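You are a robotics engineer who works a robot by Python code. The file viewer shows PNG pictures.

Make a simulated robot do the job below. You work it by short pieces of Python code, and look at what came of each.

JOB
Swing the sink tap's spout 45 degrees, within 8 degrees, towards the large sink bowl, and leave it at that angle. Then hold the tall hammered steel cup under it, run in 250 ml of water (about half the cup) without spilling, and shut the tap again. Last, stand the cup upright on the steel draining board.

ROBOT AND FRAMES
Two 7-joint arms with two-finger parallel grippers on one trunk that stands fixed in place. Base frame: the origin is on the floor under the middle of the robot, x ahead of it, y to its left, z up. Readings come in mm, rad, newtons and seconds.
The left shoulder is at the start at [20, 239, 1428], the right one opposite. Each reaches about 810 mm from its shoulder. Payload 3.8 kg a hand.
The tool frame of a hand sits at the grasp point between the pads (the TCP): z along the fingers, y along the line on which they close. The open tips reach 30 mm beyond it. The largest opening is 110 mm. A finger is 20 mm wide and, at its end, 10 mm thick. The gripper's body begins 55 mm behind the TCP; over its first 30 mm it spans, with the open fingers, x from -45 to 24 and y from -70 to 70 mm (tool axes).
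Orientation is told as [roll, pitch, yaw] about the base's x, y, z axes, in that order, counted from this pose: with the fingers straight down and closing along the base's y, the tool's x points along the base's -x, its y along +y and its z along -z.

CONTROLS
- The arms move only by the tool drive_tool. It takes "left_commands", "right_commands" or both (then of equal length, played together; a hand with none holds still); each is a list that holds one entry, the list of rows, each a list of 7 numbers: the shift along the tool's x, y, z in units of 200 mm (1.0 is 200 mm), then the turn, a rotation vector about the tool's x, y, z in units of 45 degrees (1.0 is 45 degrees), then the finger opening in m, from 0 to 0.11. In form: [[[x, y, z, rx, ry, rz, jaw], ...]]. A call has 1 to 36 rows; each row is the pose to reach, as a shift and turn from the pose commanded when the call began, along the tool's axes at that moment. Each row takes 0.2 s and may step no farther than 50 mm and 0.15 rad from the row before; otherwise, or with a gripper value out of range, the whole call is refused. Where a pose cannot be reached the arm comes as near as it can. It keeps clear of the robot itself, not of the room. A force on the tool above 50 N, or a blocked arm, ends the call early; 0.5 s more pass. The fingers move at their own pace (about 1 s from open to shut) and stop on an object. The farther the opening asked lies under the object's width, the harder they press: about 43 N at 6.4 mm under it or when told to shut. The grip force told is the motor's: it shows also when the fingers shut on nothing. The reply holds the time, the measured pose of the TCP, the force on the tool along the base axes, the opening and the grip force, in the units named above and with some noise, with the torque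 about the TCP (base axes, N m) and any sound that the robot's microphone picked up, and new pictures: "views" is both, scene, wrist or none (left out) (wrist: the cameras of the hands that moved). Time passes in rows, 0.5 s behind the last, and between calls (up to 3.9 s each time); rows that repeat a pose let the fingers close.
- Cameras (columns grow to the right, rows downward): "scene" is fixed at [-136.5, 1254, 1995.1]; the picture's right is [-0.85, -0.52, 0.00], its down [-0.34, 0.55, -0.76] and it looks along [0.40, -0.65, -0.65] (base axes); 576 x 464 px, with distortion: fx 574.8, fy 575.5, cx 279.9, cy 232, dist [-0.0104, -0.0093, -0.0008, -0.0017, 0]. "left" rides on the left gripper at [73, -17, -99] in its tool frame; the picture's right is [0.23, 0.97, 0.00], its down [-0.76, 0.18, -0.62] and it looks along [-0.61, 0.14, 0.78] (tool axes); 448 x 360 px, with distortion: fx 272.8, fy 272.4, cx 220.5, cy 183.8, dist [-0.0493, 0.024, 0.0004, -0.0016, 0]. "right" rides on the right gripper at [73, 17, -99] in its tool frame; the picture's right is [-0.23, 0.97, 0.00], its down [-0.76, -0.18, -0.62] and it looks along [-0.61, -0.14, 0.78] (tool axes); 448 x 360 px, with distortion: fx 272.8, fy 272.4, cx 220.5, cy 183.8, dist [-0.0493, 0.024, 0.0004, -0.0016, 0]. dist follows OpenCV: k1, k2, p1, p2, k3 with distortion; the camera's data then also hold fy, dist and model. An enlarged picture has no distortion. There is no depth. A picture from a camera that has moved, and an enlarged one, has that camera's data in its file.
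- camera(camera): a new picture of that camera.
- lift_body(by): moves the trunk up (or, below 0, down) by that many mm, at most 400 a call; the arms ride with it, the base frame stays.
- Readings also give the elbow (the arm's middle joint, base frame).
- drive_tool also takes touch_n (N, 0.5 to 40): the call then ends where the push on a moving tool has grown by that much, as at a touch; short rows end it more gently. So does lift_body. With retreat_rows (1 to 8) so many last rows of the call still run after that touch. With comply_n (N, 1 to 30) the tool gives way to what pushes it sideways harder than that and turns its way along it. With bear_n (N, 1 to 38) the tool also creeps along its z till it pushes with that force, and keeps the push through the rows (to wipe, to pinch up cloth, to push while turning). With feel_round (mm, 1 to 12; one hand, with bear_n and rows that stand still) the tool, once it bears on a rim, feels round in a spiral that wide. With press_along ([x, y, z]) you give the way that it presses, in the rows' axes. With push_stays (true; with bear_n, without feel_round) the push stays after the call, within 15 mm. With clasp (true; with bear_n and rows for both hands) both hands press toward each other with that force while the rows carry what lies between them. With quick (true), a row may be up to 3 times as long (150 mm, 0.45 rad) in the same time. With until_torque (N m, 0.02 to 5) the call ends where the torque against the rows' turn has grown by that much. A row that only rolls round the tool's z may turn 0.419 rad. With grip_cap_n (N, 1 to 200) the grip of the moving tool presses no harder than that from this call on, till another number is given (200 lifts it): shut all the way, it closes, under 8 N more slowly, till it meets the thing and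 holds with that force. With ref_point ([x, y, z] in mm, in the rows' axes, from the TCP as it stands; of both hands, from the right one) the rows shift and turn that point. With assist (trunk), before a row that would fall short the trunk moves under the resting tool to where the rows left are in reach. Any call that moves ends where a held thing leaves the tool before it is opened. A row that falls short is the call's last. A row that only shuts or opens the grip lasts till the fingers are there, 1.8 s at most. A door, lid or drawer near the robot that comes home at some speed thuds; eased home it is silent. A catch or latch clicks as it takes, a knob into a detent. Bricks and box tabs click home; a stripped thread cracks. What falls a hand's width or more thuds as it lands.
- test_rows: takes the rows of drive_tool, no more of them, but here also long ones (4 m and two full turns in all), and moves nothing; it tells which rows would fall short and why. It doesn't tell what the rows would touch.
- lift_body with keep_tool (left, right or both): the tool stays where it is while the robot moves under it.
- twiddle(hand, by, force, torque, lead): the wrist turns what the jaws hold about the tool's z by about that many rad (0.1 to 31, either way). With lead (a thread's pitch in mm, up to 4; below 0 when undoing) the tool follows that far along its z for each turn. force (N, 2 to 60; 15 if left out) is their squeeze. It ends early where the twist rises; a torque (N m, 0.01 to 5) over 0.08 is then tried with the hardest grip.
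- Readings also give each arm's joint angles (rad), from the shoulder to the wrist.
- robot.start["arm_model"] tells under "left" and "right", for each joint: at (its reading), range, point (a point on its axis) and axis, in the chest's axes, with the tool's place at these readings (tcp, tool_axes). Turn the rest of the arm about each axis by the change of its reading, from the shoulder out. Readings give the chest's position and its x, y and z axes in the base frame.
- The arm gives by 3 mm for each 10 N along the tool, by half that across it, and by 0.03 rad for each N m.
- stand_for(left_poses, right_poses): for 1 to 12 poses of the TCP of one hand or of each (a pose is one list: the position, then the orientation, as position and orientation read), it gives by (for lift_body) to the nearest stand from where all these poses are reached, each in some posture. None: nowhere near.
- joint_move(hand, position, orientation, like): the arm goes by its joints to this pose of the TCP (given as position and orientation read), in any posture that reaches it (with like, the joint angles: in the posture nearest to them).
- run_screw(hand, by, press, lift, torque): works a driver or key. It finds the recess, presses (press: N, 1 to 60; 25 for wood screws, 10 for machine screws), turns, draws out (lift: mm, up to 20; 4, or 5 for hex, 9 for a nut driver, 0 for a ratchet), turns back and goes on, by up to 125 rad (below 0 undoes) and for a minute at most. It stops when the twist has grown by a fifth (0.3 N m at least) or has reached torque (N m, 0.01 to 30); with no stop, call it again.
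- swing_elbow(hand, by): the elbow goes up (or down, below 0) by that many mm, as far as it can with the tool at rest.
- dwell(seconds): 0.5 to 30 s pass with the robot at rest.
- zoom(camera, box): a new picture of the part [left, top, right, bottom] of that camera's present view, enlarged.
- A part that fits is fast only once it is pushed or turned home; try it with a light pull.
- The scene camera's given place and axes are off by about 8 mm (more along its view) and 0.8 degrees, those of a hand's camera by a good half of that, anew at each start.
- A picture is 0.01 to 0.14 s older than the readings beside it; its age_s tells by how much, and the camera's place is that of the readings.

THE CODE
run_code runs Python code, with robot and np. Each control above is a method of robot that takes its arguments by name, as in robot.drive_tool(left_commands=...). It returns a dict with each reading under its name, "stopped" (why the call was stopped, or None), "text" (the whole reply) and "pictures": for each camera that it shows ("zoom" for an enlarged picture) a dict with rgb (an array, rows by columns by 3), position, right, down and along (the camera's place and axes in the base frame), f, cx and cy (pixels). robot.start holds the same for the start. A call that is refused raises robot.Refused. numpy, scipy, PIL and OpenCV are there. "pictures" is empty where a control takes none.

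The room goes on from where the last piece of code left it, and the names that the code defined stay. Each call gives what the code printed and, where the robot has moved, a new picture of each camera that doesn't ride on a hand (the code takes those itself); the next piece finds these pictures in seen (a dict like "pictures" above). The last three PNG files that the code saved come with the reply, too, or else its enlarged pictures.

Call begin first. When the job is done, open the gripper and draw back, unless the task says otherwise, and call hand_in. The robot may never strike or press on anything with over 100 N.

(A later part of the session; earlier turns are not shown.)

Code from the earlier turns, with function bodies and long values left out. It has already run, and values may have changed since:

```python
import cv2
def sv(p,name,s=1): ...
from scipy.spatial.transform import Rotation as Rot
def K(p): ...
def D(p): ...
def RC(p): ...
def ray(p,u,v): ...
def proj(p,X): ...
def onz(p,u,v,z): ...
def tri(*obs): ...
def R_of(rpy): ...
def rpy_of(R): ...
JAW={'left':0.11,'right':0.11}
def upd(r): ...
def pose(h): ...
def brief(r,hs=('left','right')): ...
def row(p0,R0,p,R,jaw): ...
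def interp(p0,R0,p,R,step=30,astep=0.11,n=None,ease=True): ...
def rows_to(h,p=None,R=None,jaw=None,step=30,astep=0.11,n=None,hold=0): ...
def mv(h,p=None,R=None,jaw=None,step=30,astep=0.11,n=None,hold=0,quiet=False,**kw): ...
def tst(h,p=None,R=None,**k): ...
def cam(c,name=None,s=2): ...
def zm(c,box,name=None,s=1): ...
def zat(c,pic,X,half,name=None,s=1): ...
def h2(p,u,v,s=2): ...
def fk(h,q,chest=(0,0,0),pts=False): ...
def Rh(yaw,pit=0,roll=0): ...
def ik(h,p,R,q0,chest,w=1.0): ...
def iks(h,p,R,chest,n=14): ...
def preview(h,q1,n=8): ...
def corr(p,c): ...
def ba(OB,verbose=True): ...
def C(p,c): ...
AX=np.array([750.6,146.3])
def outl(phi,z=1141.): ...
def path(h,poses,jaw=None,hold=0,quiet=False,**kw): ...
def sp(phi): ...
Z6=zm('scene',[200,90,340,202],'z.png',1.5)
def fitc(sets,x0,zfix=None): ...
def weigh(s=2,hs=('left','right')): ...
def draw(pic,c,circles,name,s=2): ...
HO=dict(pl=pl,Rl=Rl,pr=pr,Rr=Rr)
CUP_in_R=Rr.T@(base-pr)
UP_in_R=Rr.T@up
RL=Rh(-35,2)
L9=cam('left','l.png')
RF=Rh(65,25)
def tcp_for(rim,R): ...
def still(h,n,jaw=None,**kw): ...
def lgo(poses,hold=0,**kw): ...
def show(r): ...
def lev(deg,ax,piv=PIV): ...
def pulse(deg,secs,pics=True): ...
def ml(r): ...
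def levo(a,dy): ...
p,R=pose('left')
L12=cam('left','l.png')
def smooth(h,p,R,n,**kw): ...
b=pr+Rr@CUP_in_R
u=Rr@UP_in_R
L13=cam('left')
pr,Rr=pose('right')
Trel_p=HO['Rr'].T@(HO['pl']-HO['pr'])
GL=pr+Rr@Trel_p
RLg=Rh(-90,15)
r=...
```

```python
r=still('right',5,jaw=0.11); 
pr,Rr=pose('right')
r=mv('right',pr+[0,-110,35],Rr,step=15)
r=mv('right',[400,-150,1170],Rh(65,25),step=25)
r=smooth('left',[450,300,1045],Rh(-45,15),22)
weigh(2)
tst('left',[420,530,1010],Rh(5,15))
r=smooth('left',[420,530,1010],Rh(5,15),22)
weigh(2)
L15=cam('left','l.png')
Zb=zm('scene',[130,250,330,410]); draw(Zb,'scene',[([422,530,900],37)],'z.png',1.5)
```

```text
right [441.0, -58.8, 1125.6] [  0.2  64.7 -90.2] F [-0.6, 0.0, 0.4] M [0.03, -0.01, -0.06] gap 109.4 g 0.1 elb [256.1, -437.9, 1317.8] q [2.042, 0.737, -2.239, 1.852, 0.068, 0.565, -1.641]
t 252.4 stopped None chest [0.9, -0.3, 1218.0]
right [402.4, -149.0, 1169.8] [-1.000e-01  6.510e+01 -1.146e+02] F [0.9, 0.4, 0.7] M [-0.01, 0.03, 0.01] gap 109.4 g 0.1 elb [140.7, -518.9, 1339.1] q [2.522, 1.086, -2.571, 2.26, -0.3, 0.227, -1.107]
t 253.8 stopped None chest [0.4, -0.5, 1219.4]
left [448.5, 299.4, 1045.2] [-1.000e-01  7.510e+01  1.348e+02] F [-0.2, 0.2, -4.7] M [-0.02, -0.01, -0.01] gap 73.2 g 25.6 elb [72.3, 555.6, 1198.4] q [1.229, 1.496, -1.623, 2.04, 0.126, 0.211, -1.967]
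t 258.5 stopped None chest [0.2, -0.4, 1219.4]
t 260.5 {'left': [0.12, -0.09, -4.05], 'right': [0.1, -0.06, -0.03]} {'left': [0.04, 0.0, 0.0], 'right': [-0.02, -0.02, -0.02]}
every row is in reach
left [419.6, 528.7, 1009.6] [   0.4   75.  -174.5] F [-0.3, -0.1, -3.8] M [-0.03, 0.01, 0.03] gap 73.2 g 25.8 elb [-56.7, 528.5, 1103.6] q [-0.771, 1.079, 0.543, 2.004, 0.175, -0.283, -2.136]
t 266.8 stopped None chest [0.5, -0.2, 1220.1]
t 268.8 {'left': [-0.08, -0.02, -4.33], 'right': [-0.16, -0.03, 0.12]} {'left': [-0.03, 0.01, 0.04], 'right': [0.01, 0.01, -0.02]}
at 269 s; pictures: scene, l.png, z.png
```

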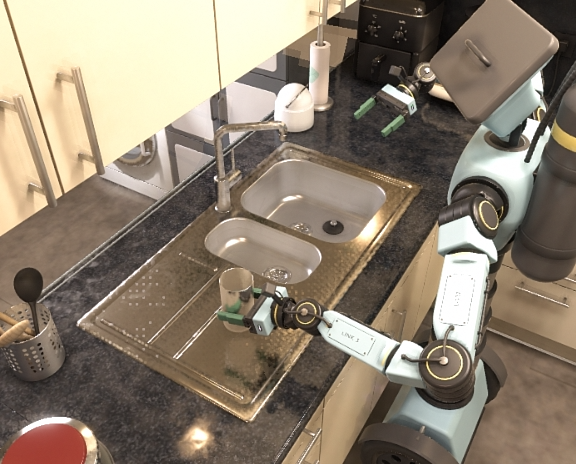

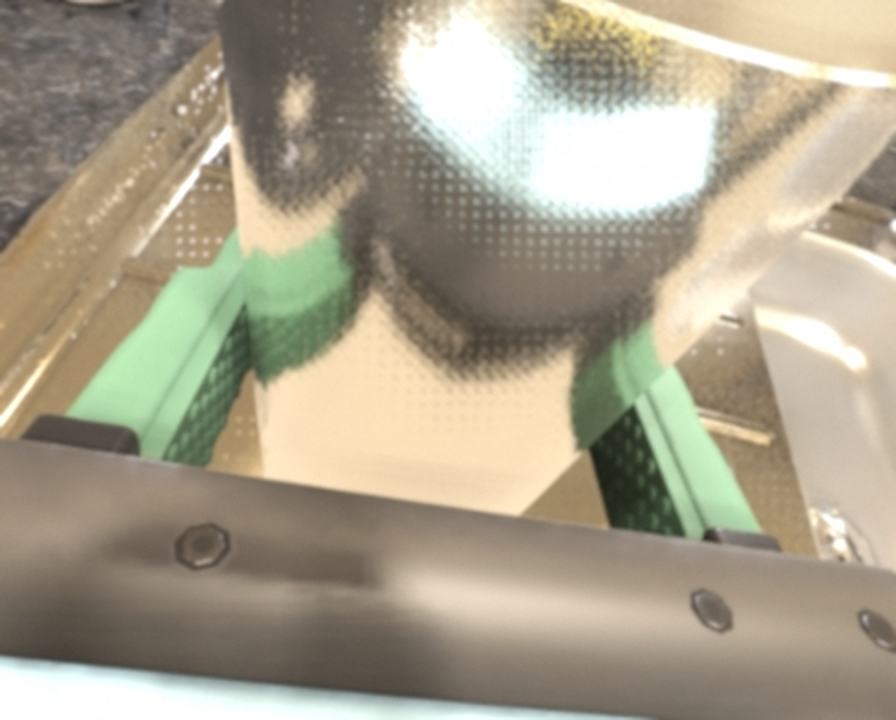

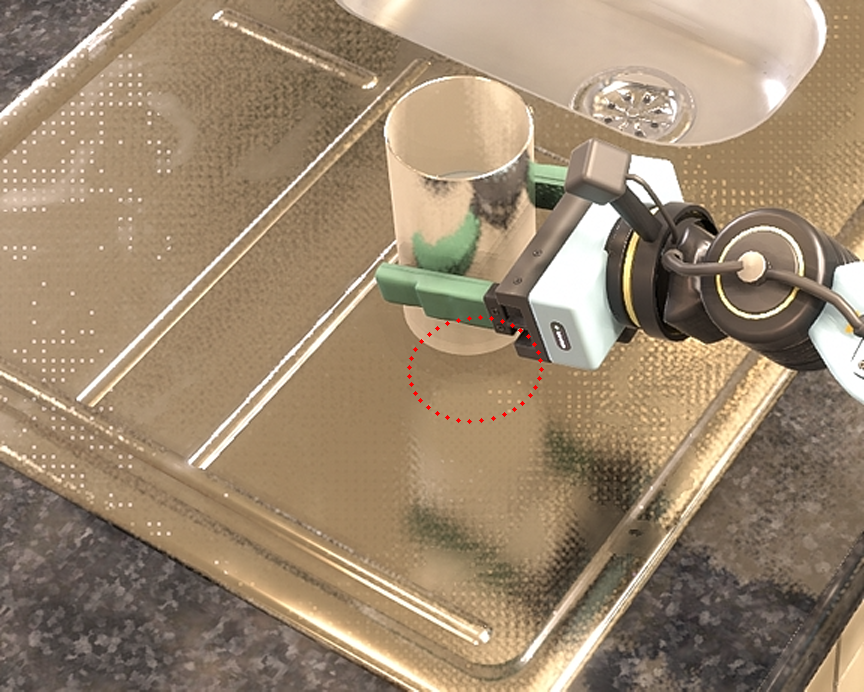

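```python
RP=Rh(5,15)
r=smooth('left',[420,530,976],RP,8)
r=mv('left',[420,530,946],RP,step=1.2,touch_n=3)
weigh(2,('left',))
zm('scene',[190,255,300,345],'z.png',1.5)
```

```text
left [420.3, 530.7, 975.6] [   0.3   74.9 -174.6] F [-0.5, 0.4, -4.3] M [-0.01, 0.02, 0.01] gap 73.2 g 25.5 elb [-58.1, 521.9, 1078.2] q [-0.672, 1.021, 0.419, 1.936, 0.098, -0.232, -2.143]
t 270.5 stopped None chest [0.7, -0.2, 1220.1]
left [420.5, 530.5, 959.3] [  -0.2   75.3 -175. ] F [-0.5, -0.4, -3.4] M [-0.02, 0.05, -0.01] gap 73.2 g 25.5 elb [-56.5, 515.1, 1066.5] q [-0.621, 0.981, 0.367, 1.901, 0.058, -0.204, -2.154]
t 274.4 stopped stopped in row 17 (left hand): the force on the tool changed by as much as was asked; the commanded pose now lies on the row's line, as far along as the tool got chest [0.5, -0.4, 1220.1]
t 276.4 {'left': [-0.03, 0.04, -3.72]} {'left': [0.03, 0.03, -0.03]}
at 276 s; pictures: scene, z.png
```

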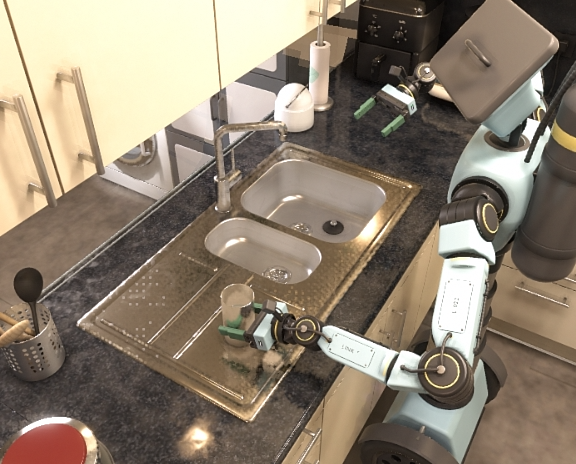

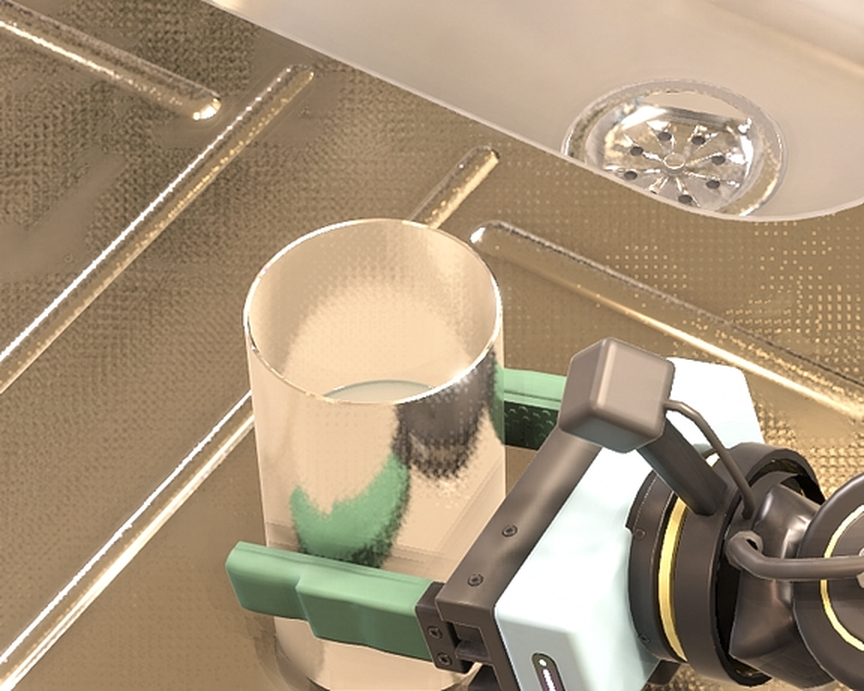

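```python
for i in range(4):
    p,R=pose('left'); d=R.T@np.array([0,0,-0.5])/200
    r=upd(robot.drive_tool(left_commands=[[[*map(float,d),0,0,0,0.0]]*6]))
    print(r['left_position'],r['left_mean force'],r['left_moment'],r['stopped'])
    if r['left_mean force'][2]>-0.8: break
```

```text
[420.2, 530.5, 959.3] [0.2, 0.37, -1.33] [-0.04, 0.04, -0.04] None
[420.2, 530.5, 959.3] [0.44, 0.46, -0.13] [-0.09, 0.02, 0.02] None
at 279 s; pictures: scene
```

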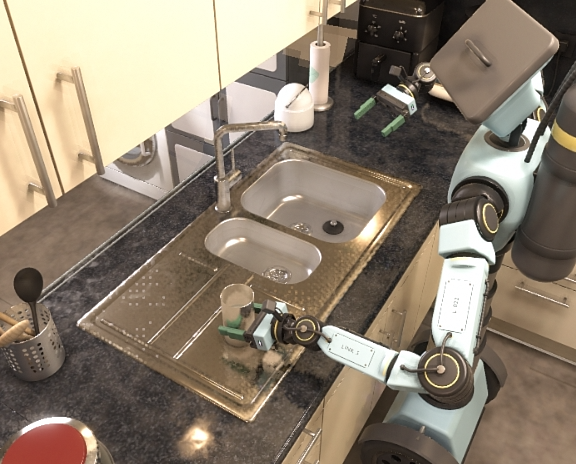

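```python
rs=[[0,0,0,0,0,0,j] for j in (0.078,0.085,0.095,0.11,0.11,0.11)]
r=upd(robot.drive_tool(left_commands=[rs])); JAW['left']=0.11; brief(r,['left'])
p,R=pose('left'); dh=np.array([np.cos(np.radians(5)),np.sin(np.radians(5)),0])
t=tst('left',p-dh*85+[0,0,23],R)
if 'every row' in t['text']:
    r=mv('left',p-dh*85+[0,0,23],R,step=12,touch_n=4)
    t=tst('left',[345,524,1110],Rh(5,42))
    if 'every row' in t['text'] and r['stopped'] is None:
        r=mv('left',[335,523,1075],Rh(5,20),step=20)
        r=mv('left',[360,525,1125],Rh(5,42),step=20)
L16=cam('left','l.png')
Zc=zm('scene',[180,255,310,360],'z.png',1.5)
```

```text
left [420.2, 530.2, 959.2] [-1.000e-01  7.550e+01 -1.749e+02] F [0.5, -0.2, 0.4] M [-0.01, -0.01, 0.03] gap 110.0 g 0.0 elb [-57.5, 512.5, 1063.6] q [-0.621, 0.979, 0.367, 1.899, 0.054, -0.202, -2.152]
t 281.6 stopped None chest [0.4, -0.6, 1220.1]
every row is in reach
left [335.4, 523.2, 982.9] [-1.000e-01  7.550e+01 -1.749e+02] F [0.6, 0.0, -0.1] M [0.02, 0.03, 0.01] gap 110.0 g 0.1 elb [-138.7, 496.7, 1098.5] q [-1.028, 0.845, 0.689, 2.124, 0.052, -0.147, -2.14]
t 285.6 stopped None chest [0.3, -0.6, 1220.1]
every row is in reach
left [334.3, 524.0, 1073.1] [  -0.5   69.7 -175.8] F [0.5, 0.6, -0.7] M [-0.02, -0.02, -0.02] gap 110.0 g 0.1 elb [-143.5, 508.3, 1138.8] q [-1.182, 0.897, 1.101, 2.283, 0.888, -0.429, -2.719]
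t 287.0 stopped None chest [0.4, -0.3, 1218.4]
left [360.2, 523.9, 1126.1] [   0.2   48.3 -174.6] F [0.6, 0.8, 0.1] M [-0.03, -0.01, 0.02] gap 110.0 g 0.1 elb [-63.9, 543.4, 1152.7] q [-0.974, 1.154, 1.272, 2.182, 1.271, -1.108, -2.812]
t 288.3 stopped None chest [-0.1, -0.3, 1222.1]
at 288 s; pictures: scene, l.png, z.png
```

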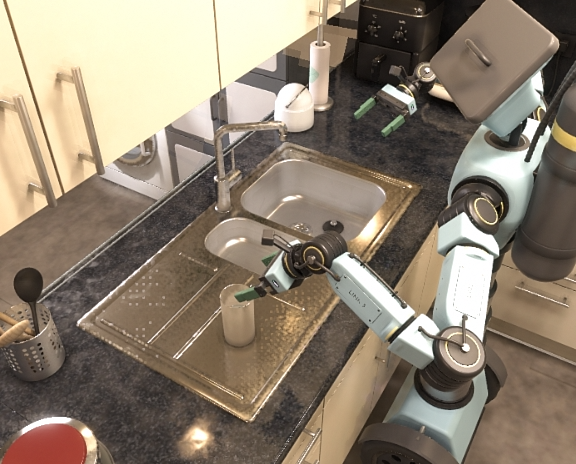

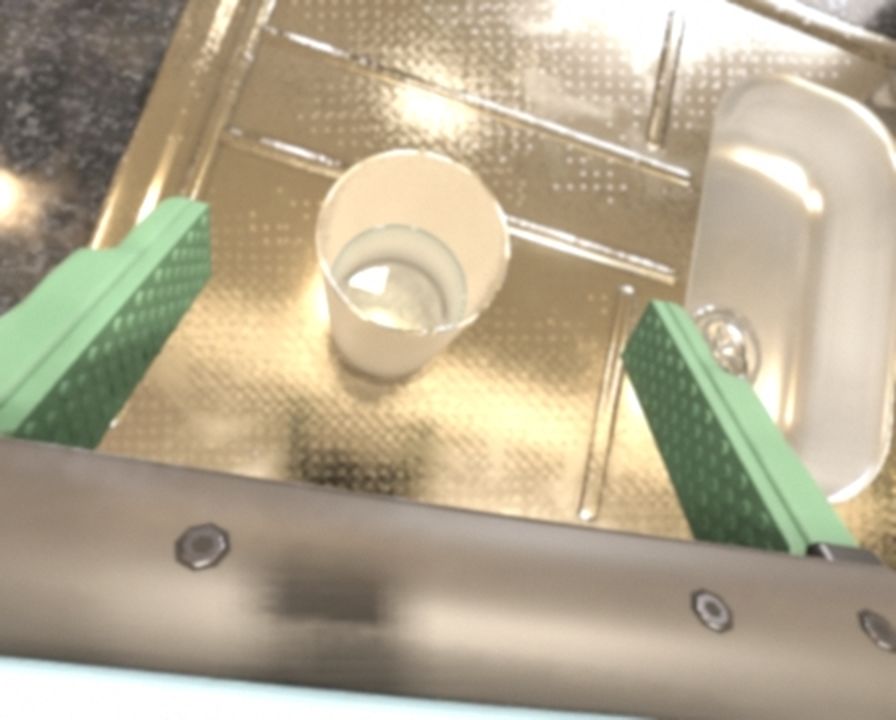

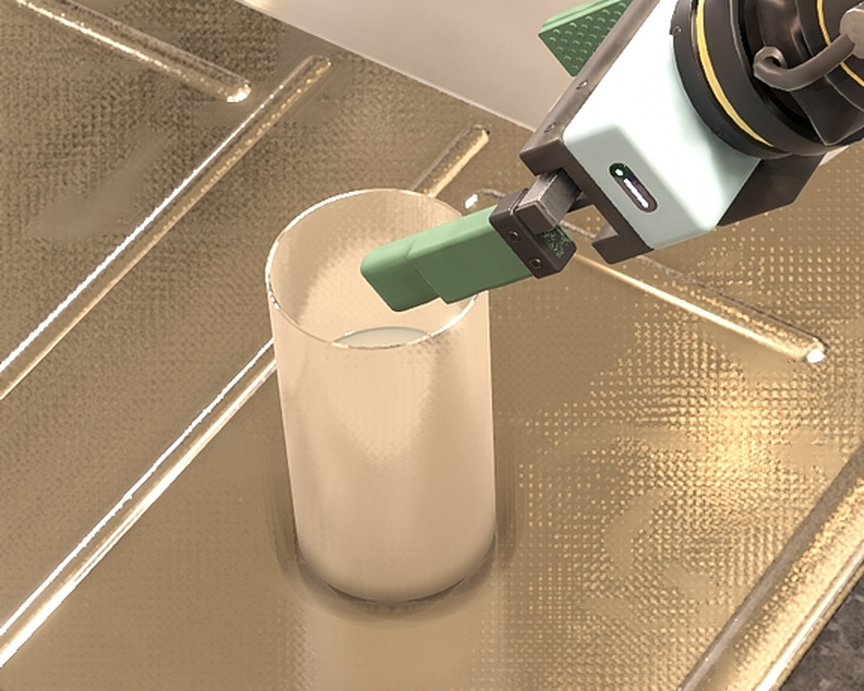

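```python
r=upd(robot.lift_body(by=110)); brief(r)
robot.dwell(seconds=3)
Zf=zm('scene',[200,90,340,202],'z.png',1.5)
Zg=zm('scene',[200,140,270,215])
a=np.abs(Zf['rgb'].astype(float)-Z6['rgb']).mean(2)
# compare outlet and lever with the picture taken right after the swing
for nm,(x0,y0,x1,y1) in dict(outlet=(315,170,368,215),lever=(118,238,150,335)).items():
    t=cv2.cvtColor(Z6['rgb'],cv2.COLOR_RGB2GRAY)[y0:y1,x0:x1]; s=cv2.cvtColor(Zf['rgb'],cv2.COLOR_RGB2GRAY)[y0-15:y1+15,x0-15:x1+15]
    m=cv2.matchTemplate(s,t,cv2.TM_CCOEFF_NORMED); print(nm,np.array(cv2.minMaxLoc(m)[3])-15,m.max().round(2))
v=np.array([605.9,27.1])-AX; print('swing',np.degrees(np.arctan2(-v[1],-v[0]))+4.7)
```

```text
left [360.7, 523.9, 1236.4] [   0.3   48.4 -174.8] F [0.3, 0.1, 0.2] M [-0.02, -0.02, 0.01] gap 110.0 g 0.0 elb [-60.2, 544.7, 1263.9] q [-0.974, 1.155, 1.276, 2.183, 1.271, -1.108, -2.812]
right [400.6, -150.4, 1279.2] [-1.000e-01  6.510e+01 -1.145e+02] F [0.0, 0.3, -0.1] M [0.0, -0.02, -0.02] gap 109.4 g 0.0 elb [134.3, -516.7, 1444.7] q [2.515, 1.089, -2.562, 2.26, -0.321, 0.23, -1.089]
t 290.3 stopped None chest [-0.3, -0.2, 1329.3]
outlet [0 0] 0.99
lever [0 0] 0.99
swing 44.18078631126577
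at 293 s; pictures: scene, z.png
```

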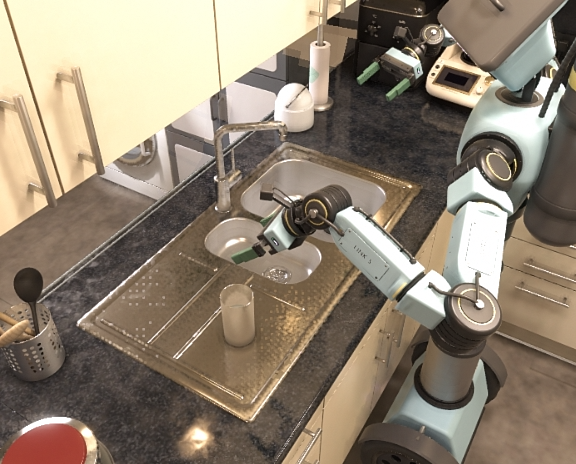

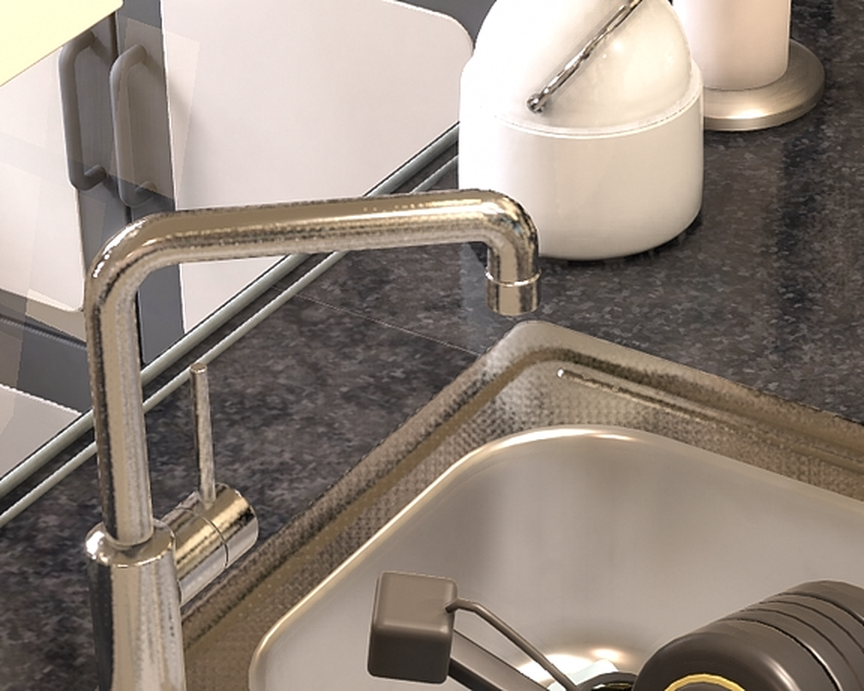

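Request:
hand_in()

```text
Handed in.
```

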